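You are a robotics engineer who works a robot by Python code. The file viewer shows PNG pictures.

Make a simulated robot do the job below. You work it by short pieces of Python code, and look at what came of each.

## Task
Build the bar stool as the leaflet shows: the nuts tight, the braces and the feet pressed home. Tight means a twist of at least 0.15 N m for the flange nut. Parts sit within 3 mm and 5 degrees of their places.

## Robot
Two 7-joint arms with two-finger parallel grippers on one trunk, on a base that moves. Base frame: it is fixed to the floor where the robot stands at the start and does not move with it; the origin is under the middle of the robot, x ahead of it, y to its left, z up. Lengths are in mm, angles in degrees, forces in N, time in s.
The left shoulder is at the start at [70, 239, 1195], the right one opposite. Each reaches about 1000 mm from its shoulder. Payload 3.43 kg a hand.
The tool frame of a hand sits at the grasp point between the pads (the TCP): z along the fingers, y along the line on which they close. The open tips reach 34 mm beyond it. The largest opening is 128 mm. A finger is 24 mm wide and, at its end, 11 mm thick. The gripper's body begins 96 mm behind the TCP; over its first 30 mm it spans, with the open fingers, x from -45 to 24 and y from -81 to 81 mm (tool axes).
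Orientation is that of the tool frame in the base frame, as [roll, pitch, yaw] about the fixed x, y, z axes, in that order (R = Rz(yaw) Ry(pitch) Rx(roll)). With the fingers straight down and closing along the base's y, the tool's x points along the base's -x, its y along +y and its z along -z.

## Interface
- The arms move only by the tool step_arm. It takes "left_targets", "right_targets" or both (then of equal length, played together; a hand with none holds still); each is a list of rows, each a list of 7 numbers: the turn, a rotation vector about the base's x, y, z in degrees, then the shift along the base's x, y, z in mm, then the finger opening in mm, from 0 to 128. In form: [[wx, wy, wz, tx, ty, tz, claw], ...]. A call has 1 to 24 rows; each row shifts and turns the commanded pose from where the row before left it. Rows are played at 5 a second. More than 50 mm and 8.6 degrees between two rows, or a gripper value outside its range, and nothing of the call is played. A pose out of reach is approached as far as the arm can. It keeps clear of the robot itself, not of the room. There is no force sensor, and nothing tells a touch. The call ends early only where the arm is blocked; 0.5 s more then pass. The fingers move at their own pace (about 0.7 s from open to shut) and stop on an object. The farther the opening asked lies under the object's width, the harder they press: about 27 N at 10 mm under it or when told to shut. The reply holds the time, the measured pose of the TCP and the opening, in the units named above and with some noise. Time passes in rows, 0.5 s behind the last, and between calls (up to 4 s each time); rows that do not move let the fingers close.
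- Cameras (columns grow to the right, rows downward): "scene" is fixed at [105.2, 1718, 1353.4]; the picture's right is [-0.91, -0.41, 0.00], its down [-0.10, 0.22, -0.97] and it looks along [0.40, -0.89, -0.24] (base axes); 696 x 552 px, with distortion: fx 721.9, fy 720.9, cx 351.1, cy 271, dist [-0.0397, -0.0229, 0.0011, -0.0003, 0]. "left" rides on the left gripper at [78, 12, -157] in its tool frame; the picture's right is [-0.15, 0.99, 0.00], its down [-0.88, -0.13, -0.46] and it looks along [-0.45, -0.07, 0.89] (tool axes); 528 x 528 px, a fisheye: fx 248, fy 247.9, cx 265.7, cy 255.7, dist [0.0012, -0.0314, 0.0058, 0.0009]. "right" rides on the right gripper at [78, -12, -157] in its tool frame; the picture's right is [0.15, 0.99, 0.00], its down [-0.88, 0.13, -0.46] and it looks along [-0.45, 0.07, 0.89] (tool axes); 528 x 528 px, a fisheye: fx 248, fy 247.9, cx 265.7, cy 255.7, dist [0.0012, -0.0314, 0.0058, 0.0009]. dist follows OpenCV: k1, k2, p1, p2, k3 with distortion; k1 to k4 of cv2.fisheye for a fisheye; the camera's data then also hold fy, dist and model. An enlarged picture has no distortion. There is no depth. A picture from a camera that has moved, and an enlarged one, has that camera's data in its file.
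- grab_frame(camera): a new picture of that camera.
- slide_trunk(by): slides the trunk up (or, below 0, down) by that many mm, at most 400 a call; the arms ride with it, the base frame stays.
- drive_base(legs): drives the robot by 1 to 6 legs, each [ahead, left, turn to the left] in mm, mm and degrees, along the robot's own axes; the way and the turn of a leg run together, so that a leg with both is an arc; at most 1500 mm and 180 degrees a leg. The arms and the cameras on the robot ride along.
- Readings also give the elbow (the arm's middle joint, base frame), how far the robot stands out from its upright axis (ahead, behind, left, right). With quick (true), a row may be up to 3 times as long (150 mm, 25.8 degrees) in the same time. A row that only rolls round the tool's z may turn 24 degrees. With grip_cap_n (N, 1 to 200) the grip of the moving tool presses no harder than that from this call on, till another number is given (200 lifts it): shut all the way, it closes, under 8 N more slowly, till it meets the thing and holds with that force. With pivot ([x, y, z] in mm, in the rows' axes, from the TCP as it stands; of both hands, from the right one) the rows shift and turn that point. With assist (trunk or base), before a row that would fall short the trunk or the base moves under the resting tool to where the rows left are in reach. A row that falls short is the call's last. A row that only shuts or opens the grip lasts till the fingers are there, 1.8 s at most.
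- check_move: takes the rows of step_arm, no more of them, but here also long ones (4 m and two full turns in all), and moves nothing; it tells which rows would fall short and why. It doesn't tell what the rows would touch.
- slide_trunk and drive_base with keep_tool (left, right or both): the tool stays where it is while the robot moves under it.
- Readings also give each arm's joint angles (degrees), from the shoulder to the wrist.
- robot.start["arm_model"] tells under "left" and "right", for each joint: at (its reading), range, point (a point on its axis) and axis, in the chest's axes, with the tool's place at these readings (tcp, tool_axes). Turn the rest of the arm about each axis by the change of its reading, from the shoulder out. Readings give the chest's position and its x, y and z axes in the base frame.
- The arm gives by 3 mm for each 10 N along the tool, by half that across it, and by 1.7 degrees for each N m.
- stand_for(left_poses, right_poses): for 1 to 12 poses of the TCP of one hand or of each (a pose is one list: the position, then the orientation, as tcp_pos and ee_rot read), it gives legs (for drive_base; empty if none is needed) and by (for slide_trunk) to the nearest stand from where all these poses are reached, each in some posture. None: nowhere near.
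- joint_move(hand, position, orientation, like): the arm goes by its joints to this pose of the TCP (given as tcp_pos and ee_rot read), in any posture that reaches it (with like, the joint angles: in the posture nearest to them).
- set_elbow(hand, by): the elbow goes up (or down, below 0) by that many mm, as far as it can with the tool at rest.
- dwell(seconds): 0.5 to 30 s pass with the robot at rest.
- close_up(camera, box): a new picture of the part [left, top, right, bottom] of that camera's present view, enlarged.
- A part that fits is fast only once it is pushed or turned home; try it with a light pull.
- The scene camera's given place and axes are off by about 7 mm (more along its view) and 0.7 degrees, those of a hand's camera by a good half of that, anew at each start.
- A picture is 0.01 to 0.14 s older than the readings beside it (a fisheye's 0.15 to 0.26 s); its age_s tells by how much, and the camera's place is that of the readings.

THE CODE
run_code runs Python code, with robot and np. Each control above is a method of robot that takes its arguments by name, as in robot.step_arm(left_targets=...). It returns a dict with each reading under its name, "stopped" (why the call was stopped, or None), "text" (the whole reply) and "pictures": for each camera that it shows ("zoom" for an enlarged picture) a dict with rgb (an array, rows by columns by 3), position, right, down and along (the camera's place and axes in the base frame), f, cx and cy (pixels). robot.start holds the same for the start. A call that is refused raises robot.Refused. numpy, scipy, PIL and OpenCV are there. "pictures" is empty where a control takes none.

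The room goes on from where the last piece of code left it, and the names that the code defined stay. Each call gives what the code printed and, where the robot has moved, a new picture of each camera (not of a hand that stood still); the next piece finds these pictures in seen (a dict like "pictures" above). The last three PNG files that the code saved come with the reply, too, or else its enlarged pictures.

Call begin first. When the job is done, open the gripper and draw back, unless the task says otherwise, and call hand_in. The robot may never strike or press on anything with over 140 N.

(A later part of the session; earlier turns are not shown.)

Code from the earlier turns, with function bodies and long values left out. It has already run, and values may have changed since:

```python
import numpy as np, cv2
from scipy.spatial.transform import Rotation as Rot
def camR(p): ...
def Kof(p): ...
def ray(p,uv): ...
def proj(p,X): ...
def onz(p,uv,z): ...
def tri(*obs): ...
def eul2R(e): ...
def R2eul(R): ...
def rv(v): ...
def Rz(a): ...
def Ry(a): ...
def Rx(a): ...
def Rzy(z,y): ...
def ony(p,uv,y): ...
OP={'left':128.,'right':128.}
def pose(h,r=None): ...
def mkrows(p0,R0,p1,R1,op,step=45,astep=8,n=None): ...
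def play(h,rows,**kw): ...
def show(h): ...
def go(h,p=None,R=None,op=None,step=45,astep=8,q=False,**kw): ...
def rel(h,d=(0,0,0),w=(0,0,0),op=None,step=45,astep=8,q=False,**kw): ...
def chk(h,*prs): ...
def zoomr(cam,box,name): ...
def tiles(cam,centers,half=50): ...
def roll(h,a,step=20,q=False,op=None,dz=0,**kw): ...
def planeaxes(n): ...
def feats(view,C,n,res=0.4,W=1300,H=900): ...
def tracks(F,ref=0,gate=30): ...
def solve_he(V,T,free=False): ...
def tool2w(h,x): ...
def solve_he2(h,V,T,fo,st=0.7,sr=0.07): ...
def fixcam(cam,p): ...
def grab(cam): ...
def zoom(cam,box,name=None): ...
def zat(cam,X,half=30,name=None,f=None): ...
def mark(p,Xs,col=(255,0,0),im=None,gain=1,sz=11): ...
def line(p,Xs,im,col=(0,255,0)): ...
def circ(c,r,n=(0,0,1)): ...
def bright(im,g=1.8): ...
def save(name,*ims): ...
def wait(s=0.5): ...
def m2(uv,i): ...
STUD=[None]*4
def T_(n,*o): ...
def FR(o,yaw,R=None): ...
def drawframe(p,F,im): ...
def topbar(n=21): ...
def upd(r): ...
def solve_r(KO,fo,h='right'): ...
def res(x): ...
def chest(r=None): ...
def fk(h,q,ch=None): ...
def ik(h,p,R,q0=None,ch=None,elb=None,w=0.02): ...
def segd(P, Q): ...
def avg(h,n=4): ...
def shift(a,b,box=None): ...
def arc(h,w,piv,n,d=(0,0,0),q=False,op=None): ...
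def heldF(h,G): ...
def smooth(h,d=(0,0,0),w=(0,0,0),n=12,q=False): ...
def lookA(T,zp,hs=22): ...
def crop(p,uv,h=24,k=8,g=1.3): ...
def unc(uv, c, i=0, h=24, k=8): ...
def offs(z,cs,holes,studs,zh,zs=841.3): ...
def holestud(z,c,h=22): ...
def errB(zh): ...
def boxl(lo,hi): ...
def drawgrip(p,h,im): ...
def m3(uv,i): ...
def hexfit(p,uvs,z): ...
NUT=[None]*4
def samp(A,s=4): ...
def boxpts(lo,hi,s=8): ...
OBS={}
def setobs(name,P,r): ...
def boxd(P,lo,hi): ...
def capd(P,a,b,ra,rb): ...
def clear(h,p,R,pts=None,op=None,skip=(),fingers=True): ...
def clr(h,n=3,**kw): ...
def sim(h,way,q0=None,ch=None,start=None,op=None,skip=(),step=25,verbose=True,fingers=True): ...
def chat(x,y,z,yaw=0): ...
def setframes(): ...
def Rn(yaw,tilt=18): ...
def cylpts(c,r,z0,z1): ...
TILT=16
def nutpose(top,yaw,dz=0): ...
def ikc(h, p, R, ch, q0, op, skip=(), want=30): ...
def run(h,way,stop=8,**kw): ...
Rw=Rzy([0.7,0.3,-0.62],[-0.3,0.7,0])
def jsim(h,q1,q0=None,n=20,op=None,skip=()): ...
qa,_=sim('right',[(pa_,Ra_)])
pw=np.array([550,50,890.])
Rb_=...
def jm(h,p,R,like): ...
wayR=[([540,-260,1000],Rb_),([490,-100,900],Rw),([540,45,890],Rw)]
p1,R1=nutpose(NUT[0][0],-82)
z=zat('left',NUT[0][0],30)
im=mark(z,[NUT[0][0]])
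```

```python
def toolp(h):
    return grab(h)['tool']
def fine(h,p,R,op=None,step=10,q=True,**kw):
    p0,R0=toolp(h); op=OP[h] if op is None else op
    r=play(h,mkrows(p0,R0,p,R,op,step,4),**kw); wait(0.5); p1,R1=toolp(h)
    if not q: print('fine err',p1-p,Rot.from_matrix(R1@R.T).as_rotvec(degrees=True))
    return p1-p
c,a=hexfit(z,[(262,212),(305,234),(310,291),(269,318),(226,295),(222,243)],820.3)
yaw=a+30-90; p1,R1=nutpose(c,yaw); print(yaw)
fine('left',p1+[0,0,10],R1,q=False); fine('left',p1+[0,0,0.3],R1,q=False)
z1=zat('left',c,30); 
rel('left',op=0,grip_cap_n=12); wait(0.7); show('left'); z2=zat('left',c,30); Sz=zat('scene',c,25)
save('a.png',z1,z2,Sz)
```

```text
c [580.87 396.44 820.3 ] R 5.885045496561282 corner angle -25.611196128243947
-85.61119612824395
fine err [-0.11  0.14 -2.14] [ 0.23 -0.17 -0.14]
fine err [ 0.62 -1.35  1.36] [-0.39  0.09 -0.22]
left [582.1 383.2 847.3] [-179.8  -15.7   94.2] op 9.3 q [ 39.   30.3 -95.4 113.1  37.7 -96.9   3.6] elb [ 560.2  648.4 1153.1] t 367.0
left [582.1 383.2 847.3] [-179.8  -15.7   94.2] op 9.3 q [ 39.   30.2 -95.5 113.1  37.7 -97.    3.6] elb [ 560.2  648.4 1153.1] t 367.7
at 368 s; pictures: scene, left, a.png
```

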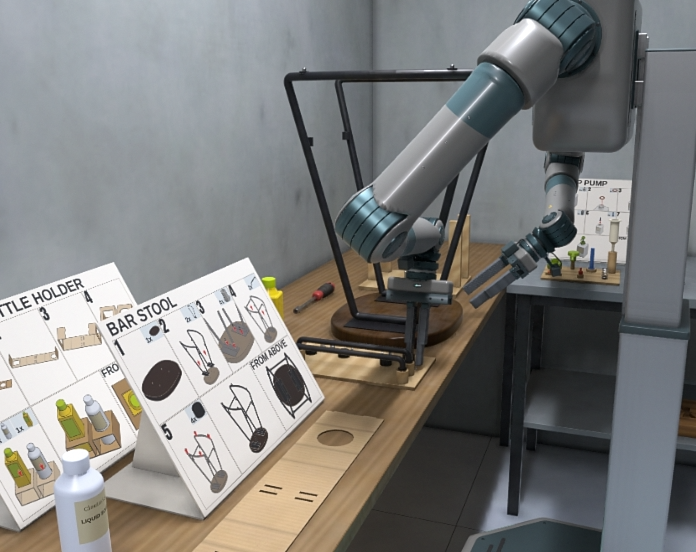

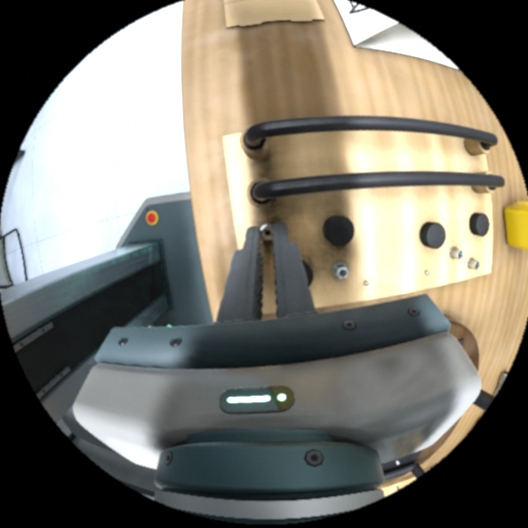

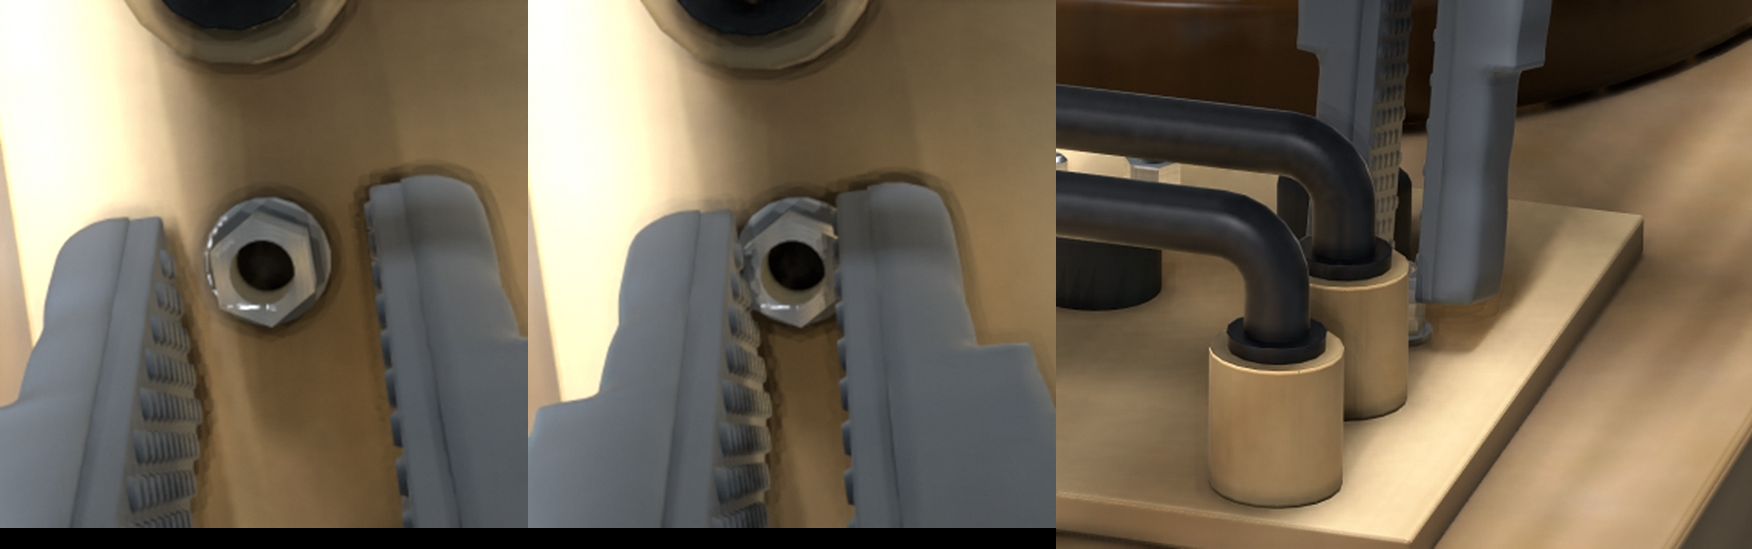

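```python
tp,tR=z2['tool']; top=onz(z2,(791-528,268),820.3); GN=(tR.T@(top-tp),tR.T@np.array([0,0,1.])); print(GN)
rel('left',op=0,grip_cap_n=200,q=True); rel('right',op=10,q=True)
rel('left',[0,0,15],step=8,q=True); rel('left',[0,0,65])
def nuttcp(top,R): return np.array(top)-R@GN[0]
R2=Rn(-86.2,TILT); p2=nuttcp(STUD[0]+[0,0,13],R2)
wayL=[([705,390,930],R2),([712,185,930],R2),(p2+[0,0,35],R2),(p2+[0,0,12],R2)]
sim('left',wayL,skip=('nut0',))
run('left',wayL); wait()
z=zat('left',STUD[0]+[0,0,20],25); o=zat('right',STUD[0]+[0,0,10],25)
save('a.png',mark(z,[STUD[0]]),mark(o,[STUD[0]],gain=1.4))
```

```text
(array([ 5.78, -0.14, 29.99]), array([ 0.27, -0.  , -0.96]))
left [580.7 381.4 927.6] [-179.7  -15.8   94.1] op 9.2 q [  45.9   31.   -95.5  124.1   45.7 -104.4   10. ] elb [ 592.3  653.6 1185.5] t 371.2
[705. 390. 930.] err 0.0 (46.0, 'tip1', 'brace0') q [ 53.  30. -91. 108.  52. -98.  -5.] elb [ 631.  647. 1224.]
[712. 185. 930.] err 0.0 (37.5, 'body', 'Atube') q [  53.    3.  -90.   88.   53. -102.   -0.] elb [ 665.  452. 1198.]
[679.97 169.52 916.52] err 0.0 (30.2, 'tip-1', 'Atube') q [  51.    2.  -92.   89.   52. -103.    3.] elb [ 653.  439. 1183.]
[679.97 169.52 893.52] err 0.0 (16.1, 'tip-1', 'Abase') q [  50.    1.  -93.   86.   50. -100.    2.] elb [ 647.  436. 1176.]
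at [705.6 391.6 928.2] q [ 54.  30. -92. 108.  52. -98.  -4.] elb [ 630.  652. 1223.] [(45.2, 'tip-1', 'brace0'), (45.2, 'tip1', 'brace0')]
at [712.9 184.2 931.8] q [  54.    3.  -91.   89.   54. -102.    0.] elb [ 665.  454. 1199.] [(46.9, 'tip-1', 'Abase'), (46.9, 'tip1', 'Abase')]
at [679.7 172.6 915.6] q [  51.    2.  -92.   90.   52. -103.    4.] elb [ 655.  442. 1184.] [(28.5, 'tip-1', 'Atube'), (32.3, 'fin-1', 'Atube')]
at [677.3 169.1 892.6] q [  50.    1.  -93.   86.   50. -100.    2.] elb [ 645.  434. 1175.] [(15.6, 'tip-1', 'Abase'), (15.6, 'tip1', 'Abase')]
at 376 s; pictures: scene, right, left, a.png
```

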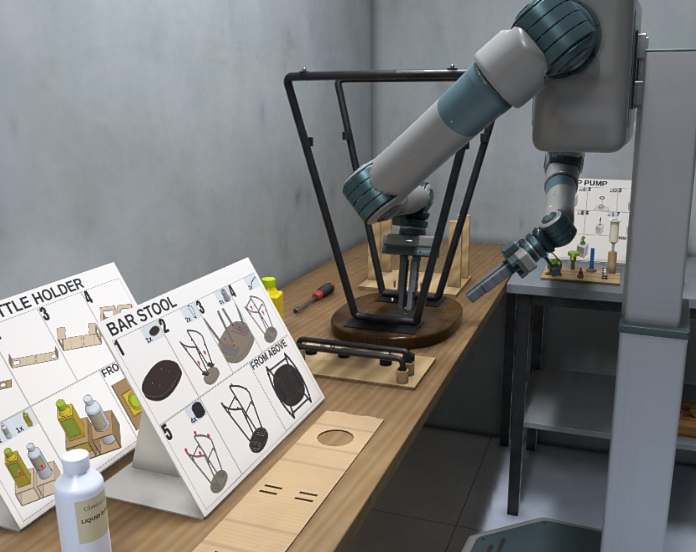

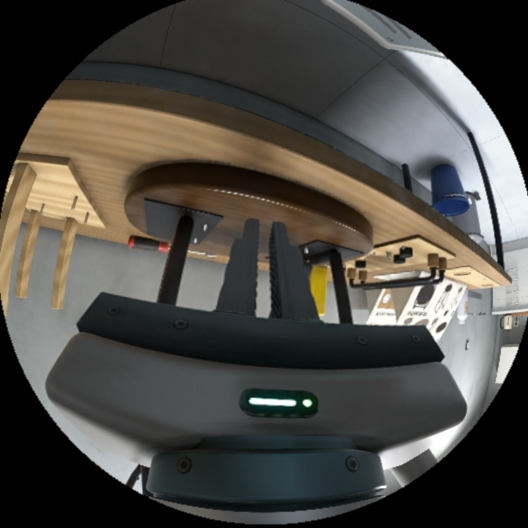

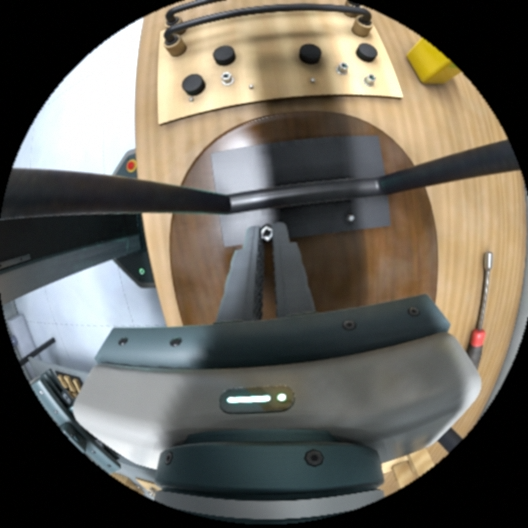

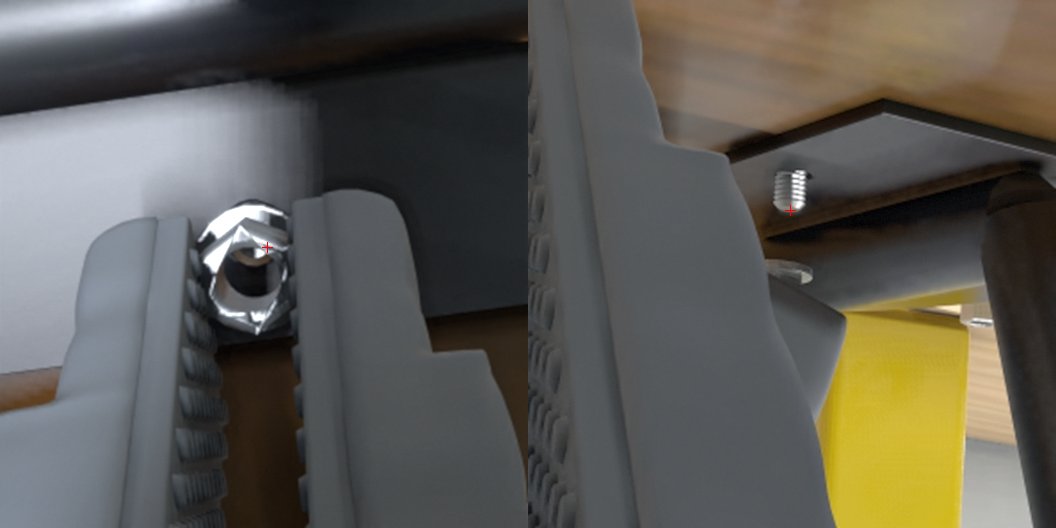

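```python
rel('right',op=128); wait(); print(clr('right'))
o=zat('right',STUD[0]+[0,0,8],20); z=zat('left',STUD[0]+[0,0,20],20)
def big(p,c,h=110,k=3,g=1.4): return crop(p,c,h,k,g)
tp,tR=z['tool']; top=tp+tR@GN[0]; ax=tR@GN[1]; print(top,ax)
def drawnut(p,top,ax,im):
    line(p,circ(top,3.2,ax),im); line(p,circ(top-ax*12.8,7,ax),im); return im
save('a.png',cv2.resize(drawnut(z,top,ax,z['rgb'].copy())[154:374,154:374],None,fx=3,fy=3),cv2.resize(drawnut(o,top,ax,bright(o['rgb'],1.4))[154:374,154:374],None,fx=3,fy=3))
```

```text
right [537.1  40.2 891.2] [ 179.7   50.8 -156.9] op 128.2 q [  18.5   52.4 -105.6  125.7  -48.4  -66.3   95.3] elb [ 404.5 -335.6 1179.8] t 377.1
[(39.1, 'tip-1', 'Btube'), (46.6, 'tip-1', 'seat'), (51.9, 'fin-1', 'Btube')]
[677.55 182.6  865.95] [-0.01 -0.    1.  ]
at 378 s; pictures: scene, right, a.png
```

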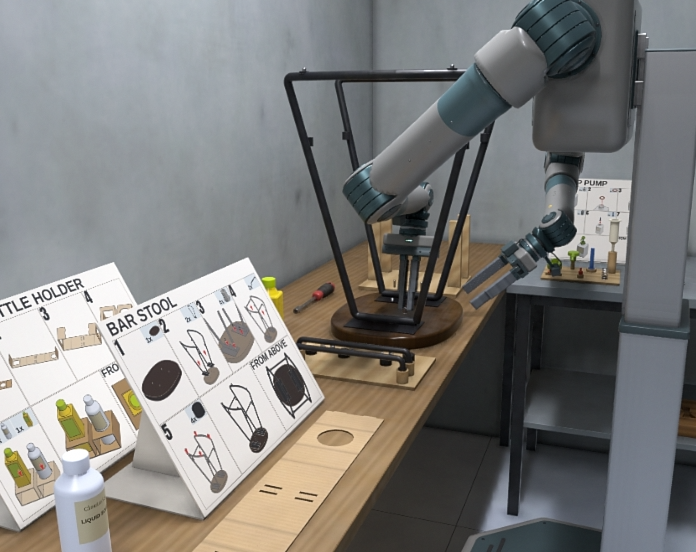

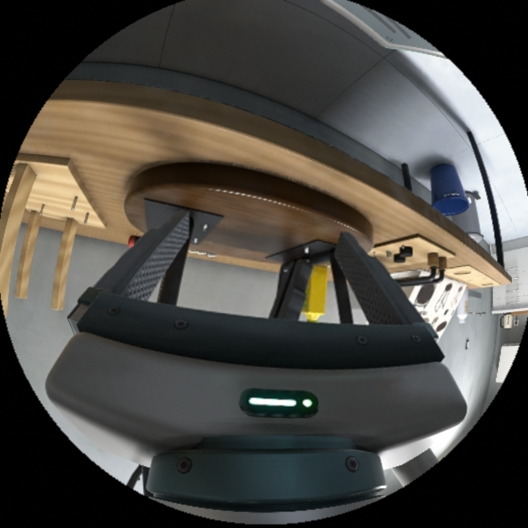

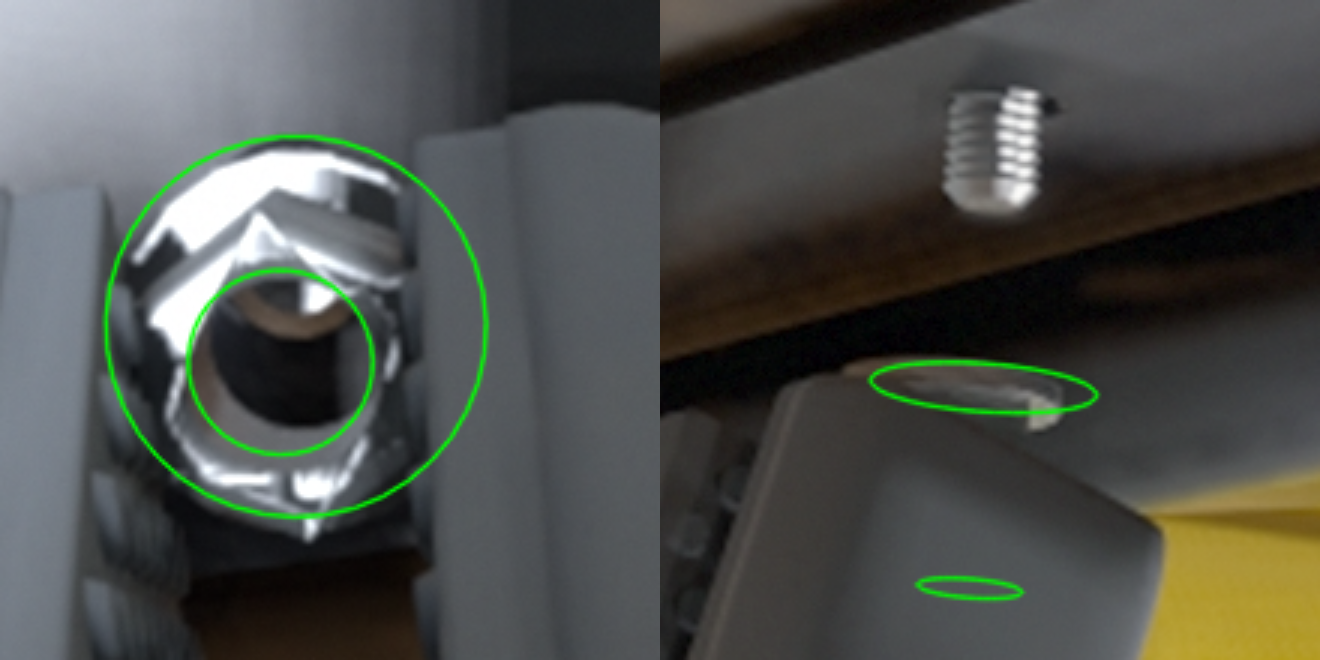

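```python
def brightdisc(z,X,h=45):
    c=proj(z,X); u,v=int(round(c[0])),int(round(c[1])); g=z['rgb'][v-h:v+h,u-h:u+h].astype(np.float32).mean(2)
    n=np.linalg.norm(X-z['position']); E=proj(z,circ(X,2.1))-c
    T=np.zeros((41*4,41*4),np.uint8); cv2.fillPoly(T,[np.round((E+20)*4+1.5).astype(np.int32)],1); T=cv2.resize(T.astype(np.float32),(41,41),interpolation=cv2.INTER_AREA)
    T2=np.zeros((61*4,61*4),np.uint8); cv2.fillPoly(T2,[np.round((E*1.3+30)*4+1.5).astype(np.int32)],1); T2=cv2.resize(T2.astype(np.float32),(61,61),interpolation=cv2.INTER_AREA)
    T1=np.pad(T,10); Kk=T1/T1.sum()-(T2-T1)/(T2-T1).sum()
    m=cv2.filter2D(g,-1,Kk); y,x=np.unravel_index(np.argmax(m),m.shape); return np.array([x+u-h,y+v-h],float),m.max()
def errN(si,ref):
    z=zat('left',STUD[ref],20); uv,sc=brightdisc(z,STUD[ref]); dl=onz(z,uv,841.3)-STUD[ref]
    tp,tR=z['tool']; bot=tp+tR@(GN[0]-12.8*GN[1]); return STUD[si]+dl-bot,z,uv,dl
e,z,uv,dl=errN(0,1); print(e,dl); im=z['rgb'].copy(); cv2.drawMarker(im,tuple(int(a) for a in uv),(255,0,0),cv2.MARKER_CROSS,9,1)
rel('left',[e[0],e[1],e[2]+4],step=5,q=True); wait()
e,z,uv,dl=errN(0,1); print(e,dl)
o=zat('right',STUD[0]+[0,0,4],20); z=zat('left',STUD[0]+[0,0,14],20)
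save('a.png',big(z,(264,264)),big(o,(264,264)),im)
```

```text
[ -0.36   1.42 -11.87] [-1.65  0.76 -0.01]
[ 0.14  0.49 -4.48] [ 0.58 -0.26 -0.01]
at 379 s; pictures: scene, left, a.png
```

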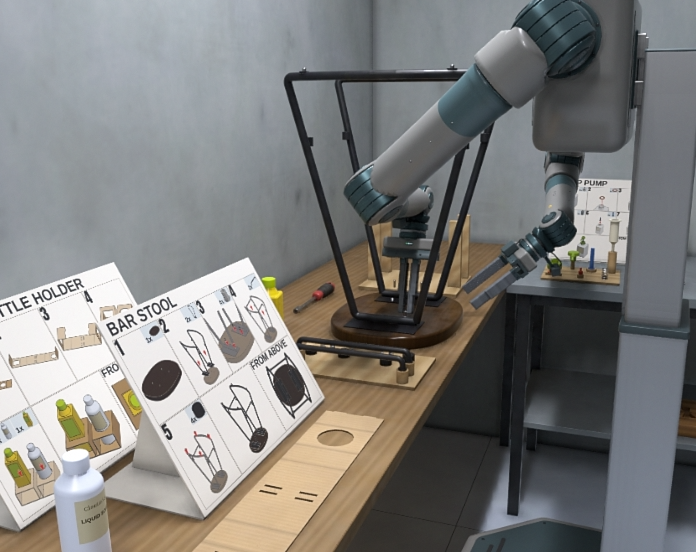

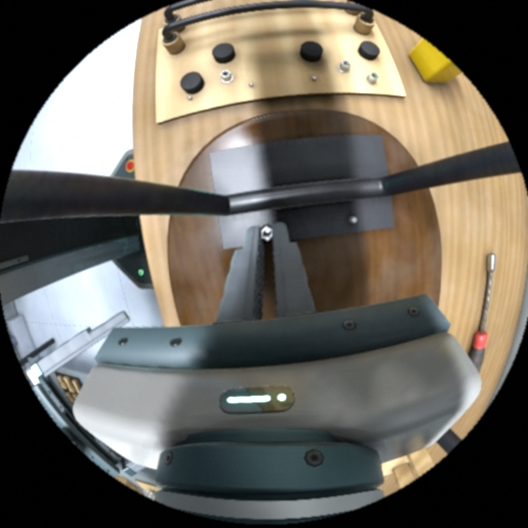

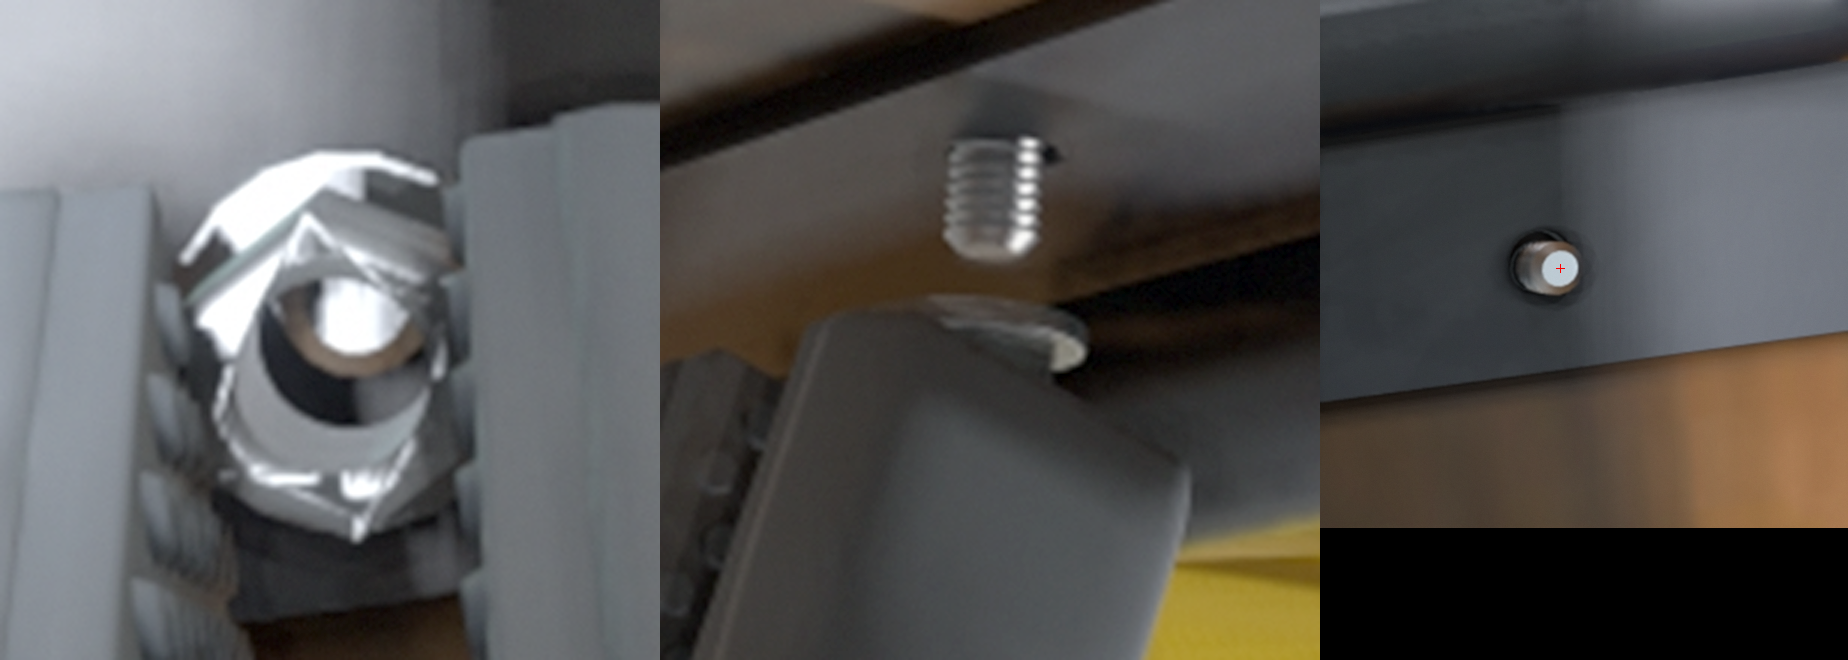

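```python
def two(si,name='a.png'):
    o=zat('right',STUD[si]+[0,0,0],20); z=zat('left',STUD[si]+[0,0,12],20); return big(z,(264,264),80,3),big(o,(264,264),80,3,1.7)
rel('left',[0.1,0.6,-3.5],q=True); wait(); e,z,uv,dl=errN(0,1); print(e); A=two(0)
rel('left',[e[0]*.7,e[1]*.7,-3.5],q=True); wait(); e,z,uv,dl=errN(0,1); print(e); B=two(0)
save('a.png',*A,*B)
```

```text
[ 0.07  0.62 -1.37]
[-0.16 -0.44  1.83]
at 381 s; pictures: scene, left, a.png
```

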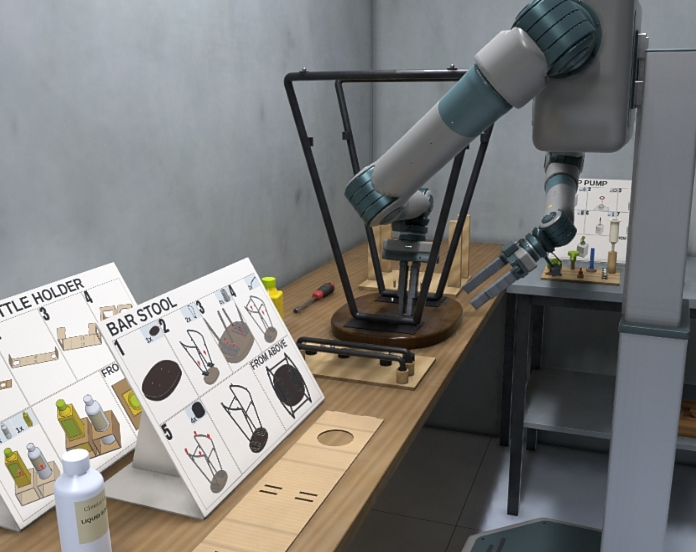

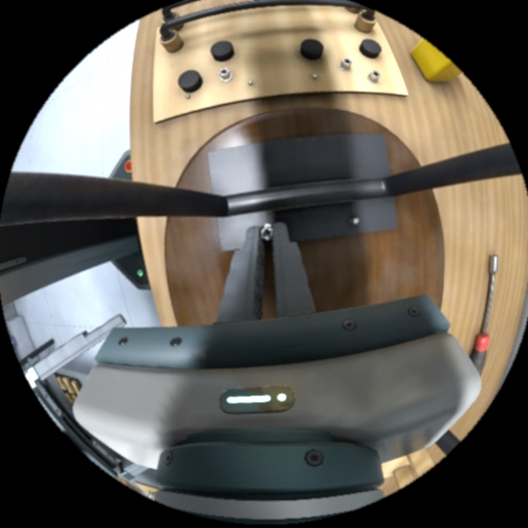

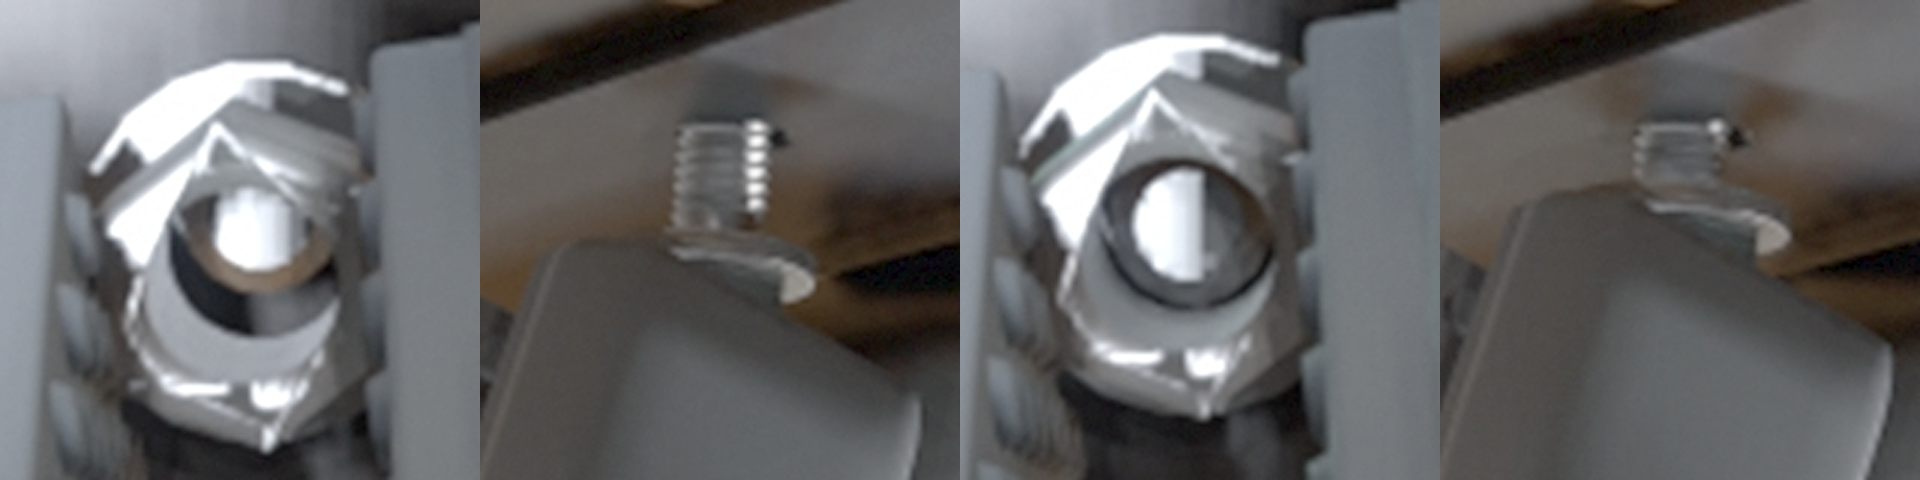

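```python
rel('left',[0,-0.3,-2],q=True); wait(); e,z,uv,dl=errN(0,1); print(e); A=two(0)
rel('left',[0,0,-1],q=True); wait(); e,z,uv,dl=errN(0,1); print(e); B=two(0)
save('a.png',*A,*B)
for a in (30,20,0,-20,-30,-40):
    R=Rz(a)@pose('left')[1]; p=STUD[0]+[0,0,10]-R@GN[0]; print(a,clear('left',p,R,op=10,skip=('seat',))[:2],clear('left',p,R,op=16,skip=('seat',))[:1])
```

```text
[-0.08 -0.64  1.64]
[-0.09 -0.51  1.69]
30 [(1.2, 'tip1', 'Abase'), (11.2, 'tip-1', 'Abase')] [(-0.1, 'tip1', 'Abase')]
20 [(3.1, 'tip1', 'Abase'), (10.0, 'tip-1', 'Abase')] [(2.1, 'tip1', 'Abase')]
0 [(7.9, 'tip-1', 'Abase'), (8.0, 'tip1', 'Abase')] [(7.9, 'tip-1', 'Abase')]
-20 [(3.2, 'tip-1', 'Abase'), (10.1, 'tip1', 'Abase')] [(2.2, 'tip-1', 'Abase')]
-30 [(1.3, 'tip-1', 'Abase'), (8.6, 'body', 'Atube')] [(-0.0, 'tip-1', 'Abase')]
-40 [(-0.4, 'body', 'Atube'), (-0.1, 'tip-1', 'Abase')] [(-1.8, 'tip-1', 'Abase')]
at 383 s; pictures: scene, a.png
```

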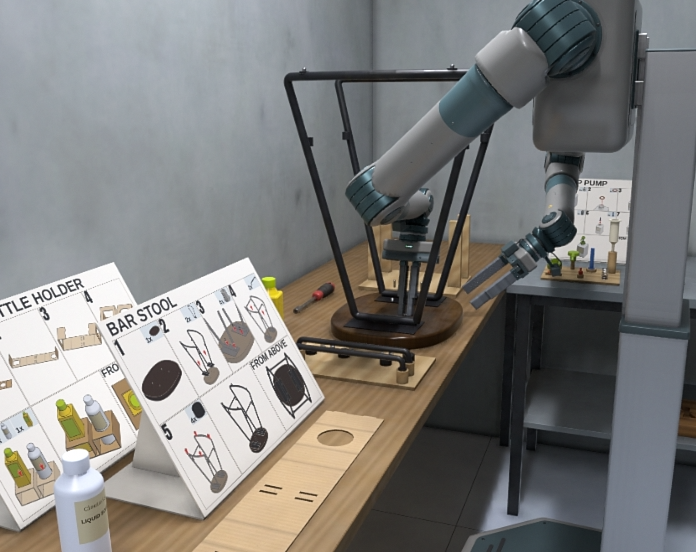

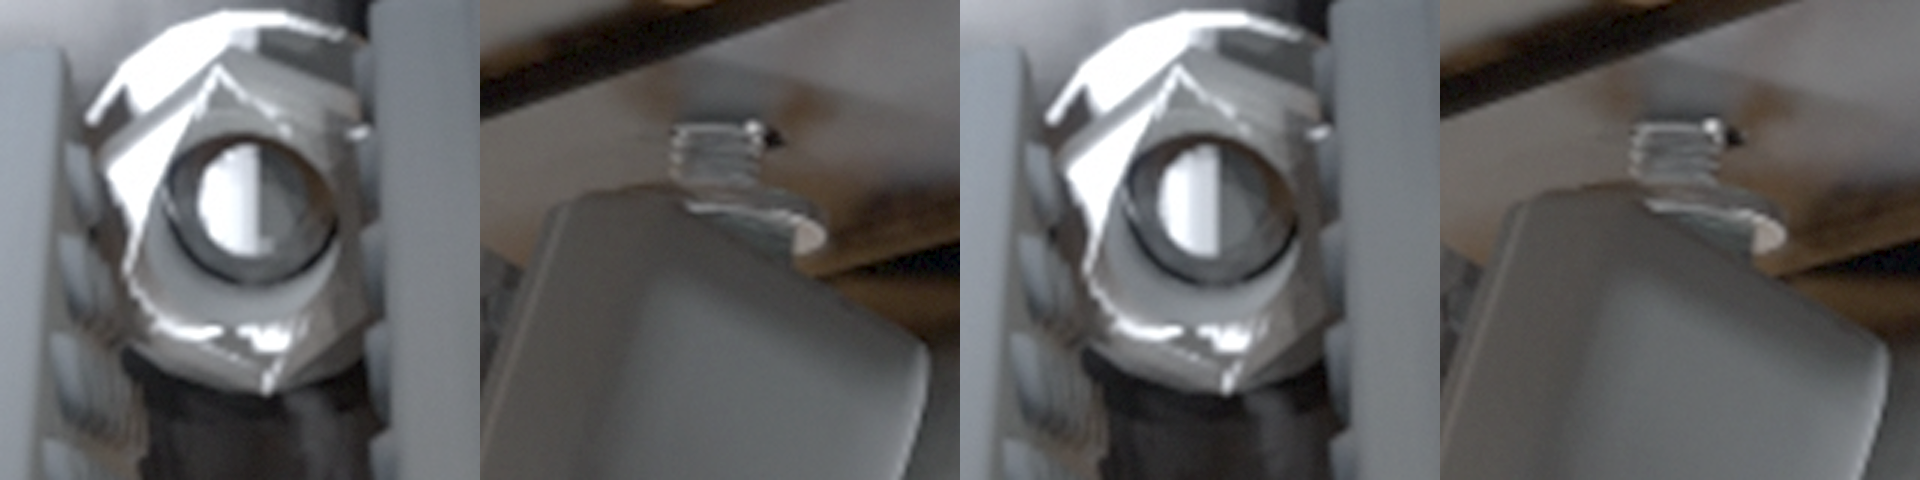

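```python
rel('left',[0,0,1.2],q=True)
piv=STUD[0].copy(); tp,tR=toolp('left'); p0,_=pose('left'); piv=p0+tR@(GN[0]-12.8*GN[1])
arc('left',[0,0,-24],piv,6); wait(); A=two(0); print(clr('left',skip=('seat',)))
rel('left',[0,0,1.5],q=True); rel('left',op=15); wait(); 
rel('left',[0,-2,18],step=6); wait(); B=two(0)
save('a.png',*A,*B)
```

```text
left [673.5 170.8 878.8] [-179.8  -16.3   69.6] op 9.4 q [  51.8    1.2 -101.    89.5   47.1  -96.1  -14.8] elb [ 655.3  440.  1187.3] t 385.2
[(3.6, 'tip-1', 'Abase'), (7.9, 'tip1', 'Abase'), (14.8, 'body', 'Atube')]
left [673.2 171.2 877.8] [180.  -15.9  69.8] op 15.4 q [  51.7    1.4 -101.    89.9   46.8  -95.8  -14.5] elb [ 653.1  440.3 1181. ] t 386.6
left [673.9 169.9 895.7] [180.  -15.9  69.8] op 15.4 q [  53.2    1.6 -100.6   92.1   48.4  -97.3  -13.4] elb [ 661.5  443.8 1191.9] t 388.6
at 389 s; pictures: scene, left, a.png
```

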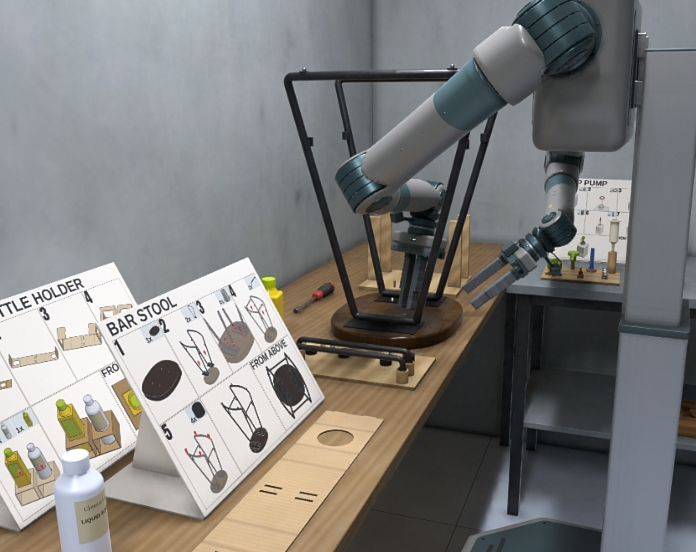

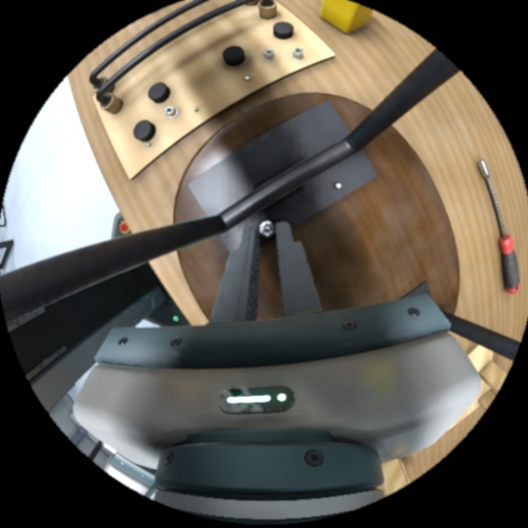

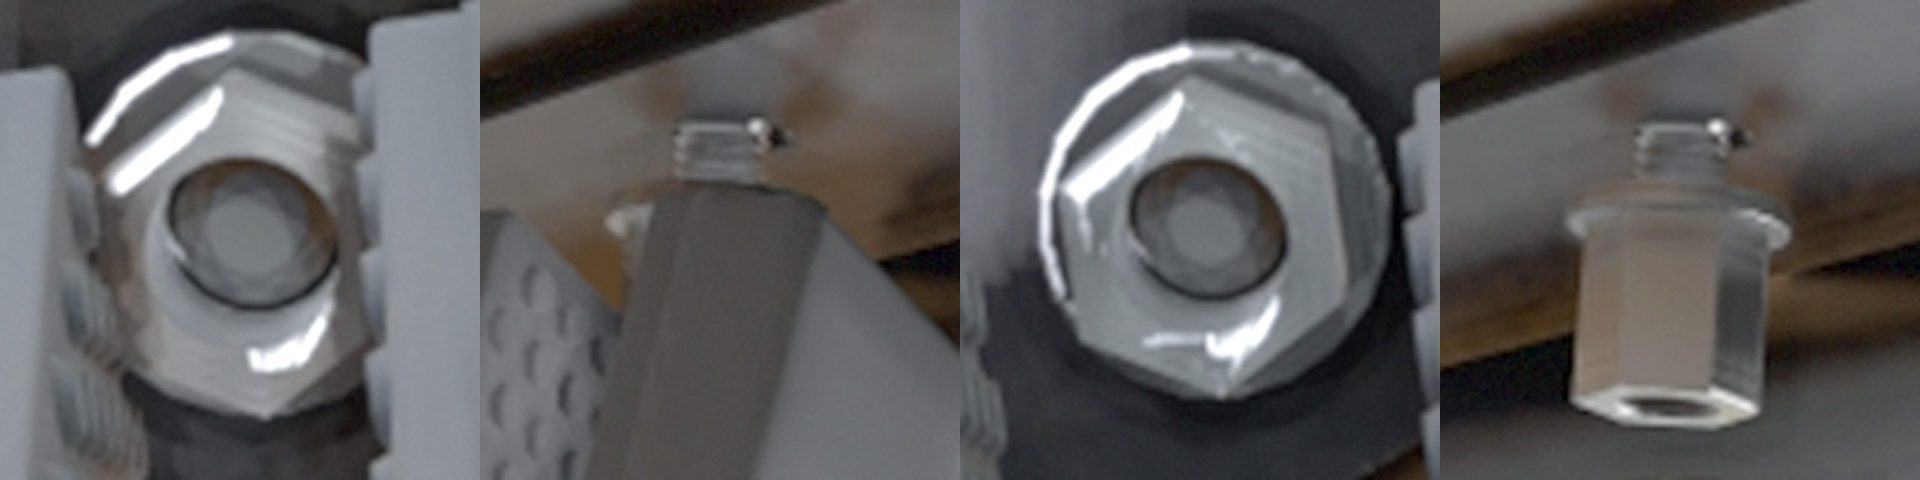

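```python
OBS.pop('nut0'); setobs('n0',cylpts(STUD[0],6,839,852),0)
def nutpose(top,yaw,tilt=16):
    R=Rn(yaw,tilt); return np.array(top)+[0,0,-7.5]-R@[3.5*np.sign(tilt),0,34],R
def safe_run(h,way,minc=5,skip=(),**kw):
    q,w=sim(h,way,skip=skip,op=kw.get('op'))
    if min(a for a,b in w)<minc or max(b for a,b in w)>2: print('NOT RUN'); return False
    return run(h,way,**kw)
Rwin=Rn(-86.2,16)
p1,R1=nutpose(NUT[1][0],NUT[1][1]-60)
way=[([690,172,930],Rwin),([712,185,935],Rwin),([705,380,930],Rwin),(p1+[0,0,60],R1),(p1+[0,0,22],R1)]
if safe_run('left',way,op=18):
    wait(); z=zat('left',NUT[1][0],30); save('a.png',mark(z,[NUT[1][0]]))
```

```text
[690. 172. 930.] err 0.0 (21.3, 'tip-1', 'n0') q [  52.    2.  -91.   89.   53. -103.    3.] elb [ 661.  441. 1194.]
[712. 185. 935.] err 0.0 (47.6, 'tip-1', 'n0') q [  54.    4.  -91.   88.   54. -102.   -0.] elb [ 668.  452. 1203.]
[705. 380. 930.] err 0.0 (37.8, 'body', 'Atube') q [ 54.  29. -92. 107.  52. -98.  -5.] elb [ 634.  638. 1225.]
[652.87 348.55 904.56] err 0.0 (47.4, 'body', 'Atube') q [  45.   26.  -85.  106.   54. -101.   24.] elb [ 604.  619. 1177.]
[652.87 348.55 866.56] err 0.0 (13.7, 'tip-1', 'nut1') q [ 43.  25. -87. 101.  51. -97.  22.] elb [ 596.  612. 1165.]
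at [690.2 171.8 930.7] q [  54.    2.  -93.   90.   55. -103.    4.] elb [ 667.  443. 1196.] [(34.1, 'tip-1', 'Atube'), (37.9, 'fin-1', 'Atube')]
at [711.  183.4 934.7] q [  55.    3.  -92.   89.   55. -102.    2.] elb [ 672.  452. 1207.] [(47.2, 'tip-1', 'n0'), (49.9, 'tip-1', 'Abase')]
at [707.2 382.6 929.9] q [ 55.  29. -93. 108.  53. -97.  -3.] elb [ 639.  639. 1228.] [(51.6, 'tip-1', 'brace0'), (51.7, 'tip1', 'brace0')]
at [651.3 347.6 905.2] q [  46.   26.  -87.  107.   54. -101.   26.] elb [ 612.  621. 1177.] [(45.1, 'body', 'Atube'), (50.0, 'tip1', 'nut1')]
at [654.1 350.4 866.7] q [ 44.  25. -89. 101.  52. -96.  23.] elb [ 602.  616. 1171.] [(13.0, 'tip-1', 'nut1'), (14.2, 'tip1', 'nut1')]
at 395 s; pictures: scene, left, a.png
```

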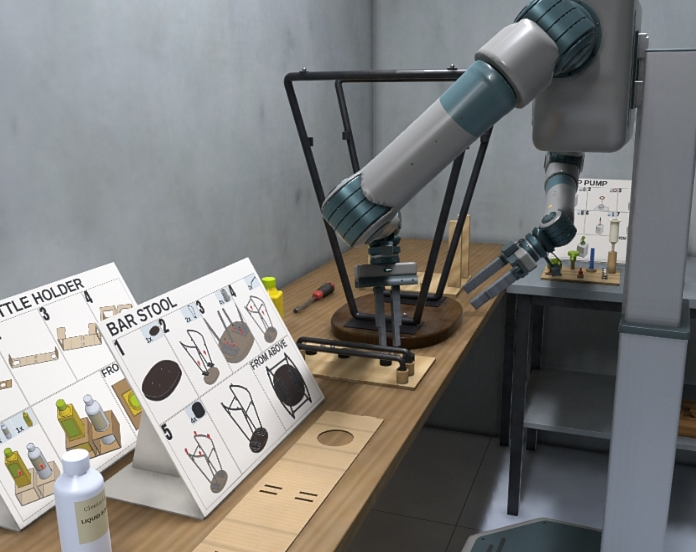

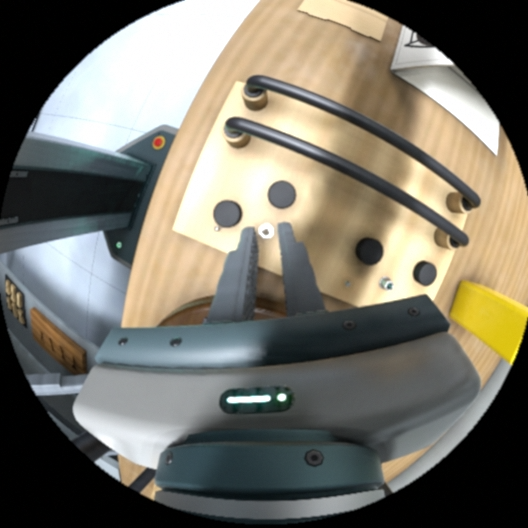

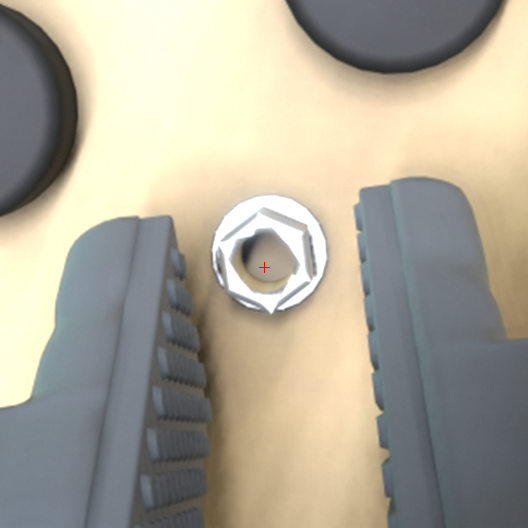

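```python
def pick_nut(c,yaw,tilt):
    p1,R1=nutpose(c,yaw,tilt)
    fine('left',p1+[0,0,7],R1,q=False); fine('left',p1+[0,0,0.3],R1,q=False)
    rel('left',op=0,grip_cap_n=12,q=True); wait(0.7); rel('left',op=0,grip_cap_n=200,q=True); wait(0.5); show('left')
    z2=zat('left',c,20); return z2
c,a=hexfit(z,[(262,211),(306,231),(311,284),(271,313),(226,291),(221,240)],820.3)
z2=pick_nut(c,a-60,16); tp,tR=z2['tool']; im=drawnut(z2,c,np.array([0,0,1.]),z2['rgb'].copy()); save('a.png',cv2.resize(im[154:374,154:374],None,fx=3,fy=3))
```

```text
c [645.65 359.66 820.3 ] R 5.715191070669601 corner angle 1.6773933847931035
fine err [-1.03 -1.35  0.17] [0.15 0.16 0.18]
fine err [-0.26  0.14  0.13] [-0.35 -0.03  0.1 ]
left [652.  349.2 845.5] [179.8 -15.9 121.5] op 9.3 q [ 43.6  24.5 -90.2  99.1  49.8 -93.7  20.5] elb [ 601.3  610.7 1160.4] t 400.8
at 401 s; pictures: scene, left, a.png
```

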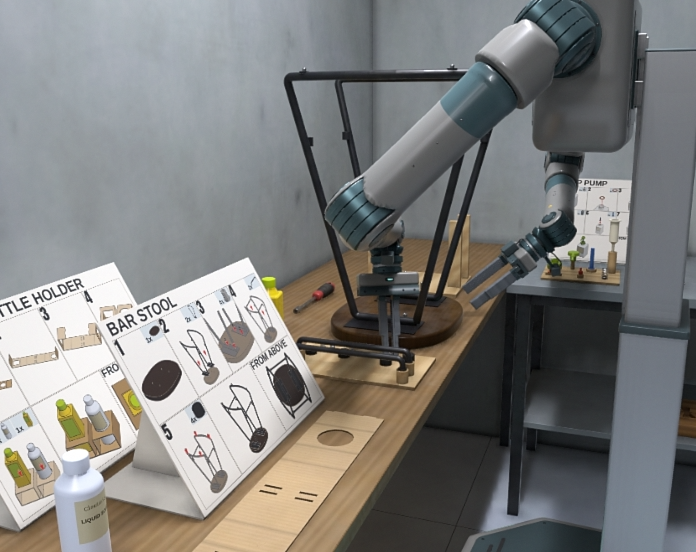

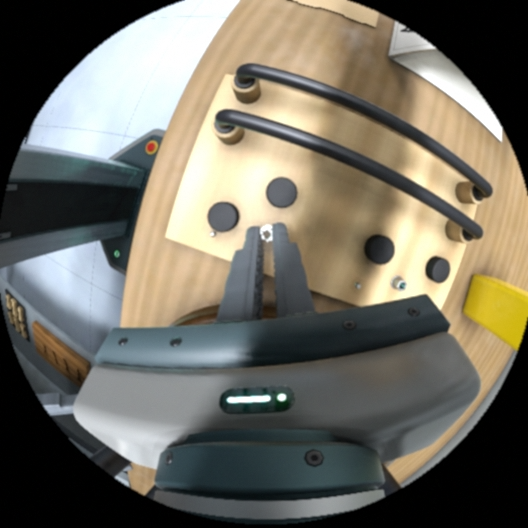

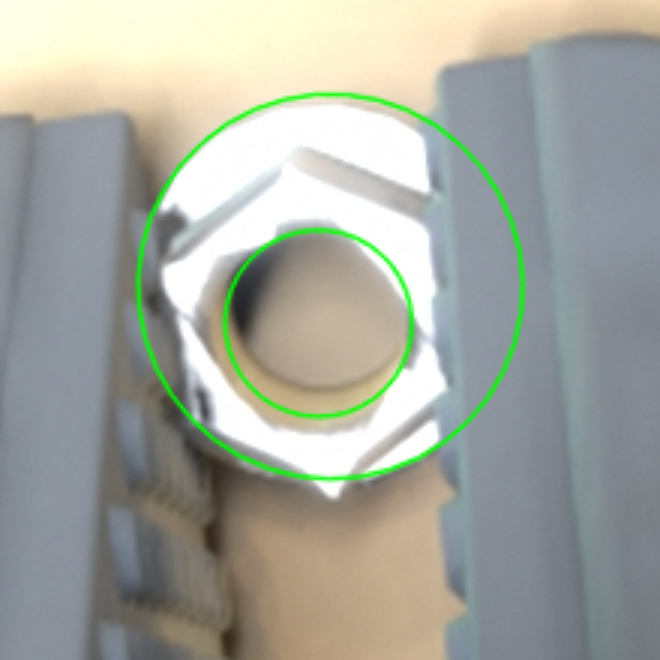

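```python
top=onz(z2,(257.5,262.5),820.3); GN=(tR.T@(top-tp),tR.T@np.array([0,0,1.])); print(GN); OBS.pop('nut1')
rel('left',[0,0,15],step=8,q=True); rel('left',[0,0,55],q=True)
R2=Rn(-86.2,16); p2=nuttcp(STUD[1]+[0,0,13],R2)
wayL=[([705,380,930],R2),([722,185,935],R2),(p2+[0,-10,35],R2),(p2+[0,-11,10],R2)]
if safe_run('left',wayL):
    wait(); z=zat('left',STUD[1]+[0,-4,10],25); o=zat('right',STUD[1]+[0,0,8],25)
    uv,sc=brightdisc(z,STUD[1]); Sm=onz(z,uv,841.3); print(Sm-STUD[1],sc)
    save('a.png',mark(z,[Sm]),mark(o,[STUD[1]],gain=1.4))
```

```text
(array([ 5.45,  0.07, 27.18]), array([ 0.27,  0.  , -0.96]))
[705. 380. 930.] err 0.0 (53.2, 'tip-1', 'brace0') q [ 55.  29. -93. 108.  53. -97.  -4.] elb [ 640.  638. 1228.]
[722. 185. 935.] err 0.0 (41.0, 'body', 'Atube') q [  55.    3.  -92.   87.   55. -101.   -1.] elb [ 674.  451. 1209.]
[759.75 165.92 913.93] err 0.0 (35.1, 'tip1', 'Atube') q [ 56.  -1. -92.  75.  55. -97.  -7.] elb [ 675.  419. 1213.]
[759.75 164.92 888.93] err 0.0 (21.0, 'tip-1', 'Abase') q [ 54.  -2. -93.  71.  54. -94.  -9.] elb [ 667.  412. 1204.]
at [704.1 378.4 929.5] q [ 55.  29. -94. 108.  53. -97.  -3.] elb [ 643.  638. 1227.] [(53.8, 'tip-1', 'brace0'), (53.8, 'tip1', 'brace0')]
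at [721.4 184.2 935.3] q [  56.    3.  -92.   88.   56. -101.    0.] elb [ 678.  454. 1212.] [(50.4, 'tip-1', 'Abase'), (50.4, 'tip1', 'Abase')]
at [758.9 166.3 914.5] q [ 56.  -1. -92.  76.  55. -97.  -6.] elb [ 676.  422. 1215.] [(35.6, 'tip1', 'Atube'), (37.9, 'tip1', 'Abase')]
at [760.2 166.  887.3] q [ 54.  -2. -93.  72.  54. -94.  -8.] elb [ 667.  417. 1204.] [(19.2, 'tip-1', 'Abase'), (19.3, 'tip-1', 'seat')]
[-1.32 -0.35 -0.01] 152.91644
at 408 s; pictures: scene, left, a.png
```

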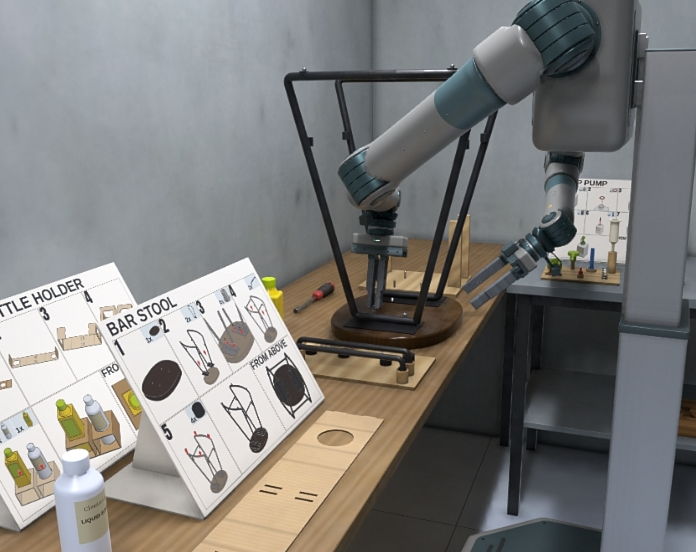

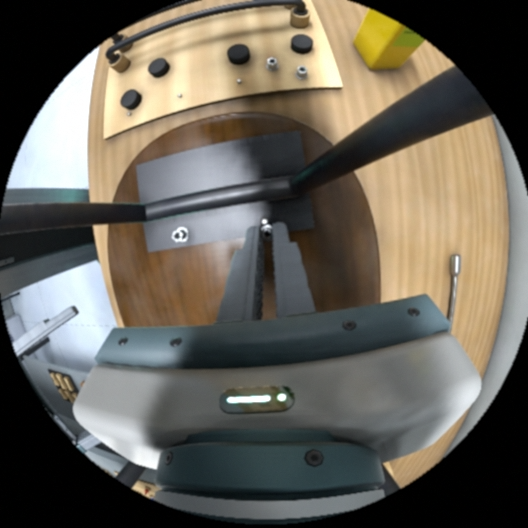

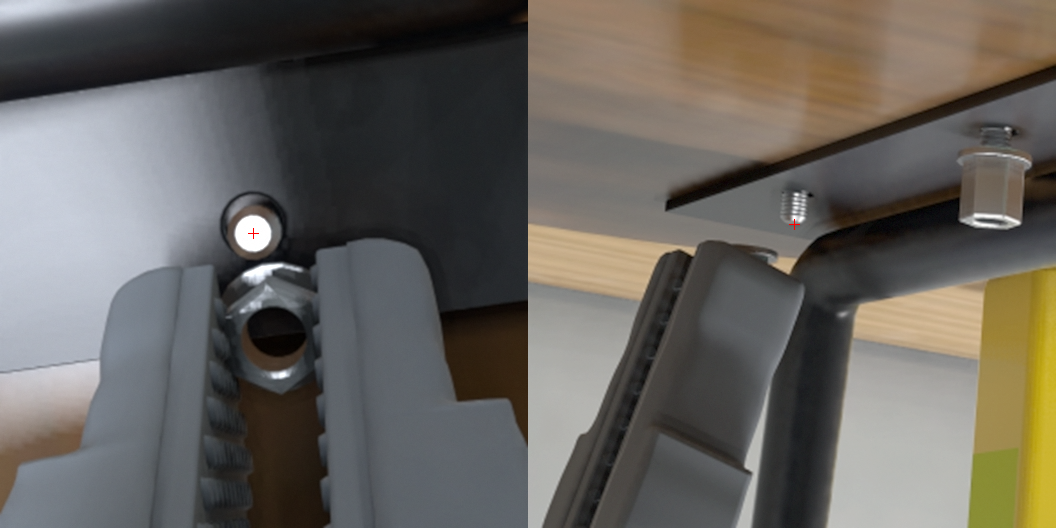

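```python
tp,tR=z['tool']; e=Sm-(tp+tR@(GN[0]-12.8*GN[1])); print(e)
rel('left',e+[0,0,2],step=6,q=True); wait()
def bore(si):
    z=zat('left',STUD[si]+[0,0,12],20); tp,tR=z['tool']; bot=tp+tR@(GN[0]-12.8*GN[1])
    uv,sc=brightdisc(z,np.r_[bot[:2],841.3],h=22); Sm=onz(z,uv,841.3); e=Sm-bot; print('e',e,'score',round(sc))
    im=z['rgb'].copy(); line(z,circ(bot,3.2),im); line(z,circ(Sm,2.1),im,(255,0,0)); c=proj(z,bot); u,v=int(c[0]),int(c[1])
    o=zat('right',STUD[si],20)
    return e,[cv2.resize(im[v-80:v+80,u-80:u+80],None,fx=3,fy=3),big(o,(264,264),80,3,1.7)]
e,A=bore(1); save('a.png',*A)
```

```text
[-2.4   9.71 -8.55]
e [ 2.47  2.22 -1.91] score 25
at 409 s; pictures: scene, left, a.png
```

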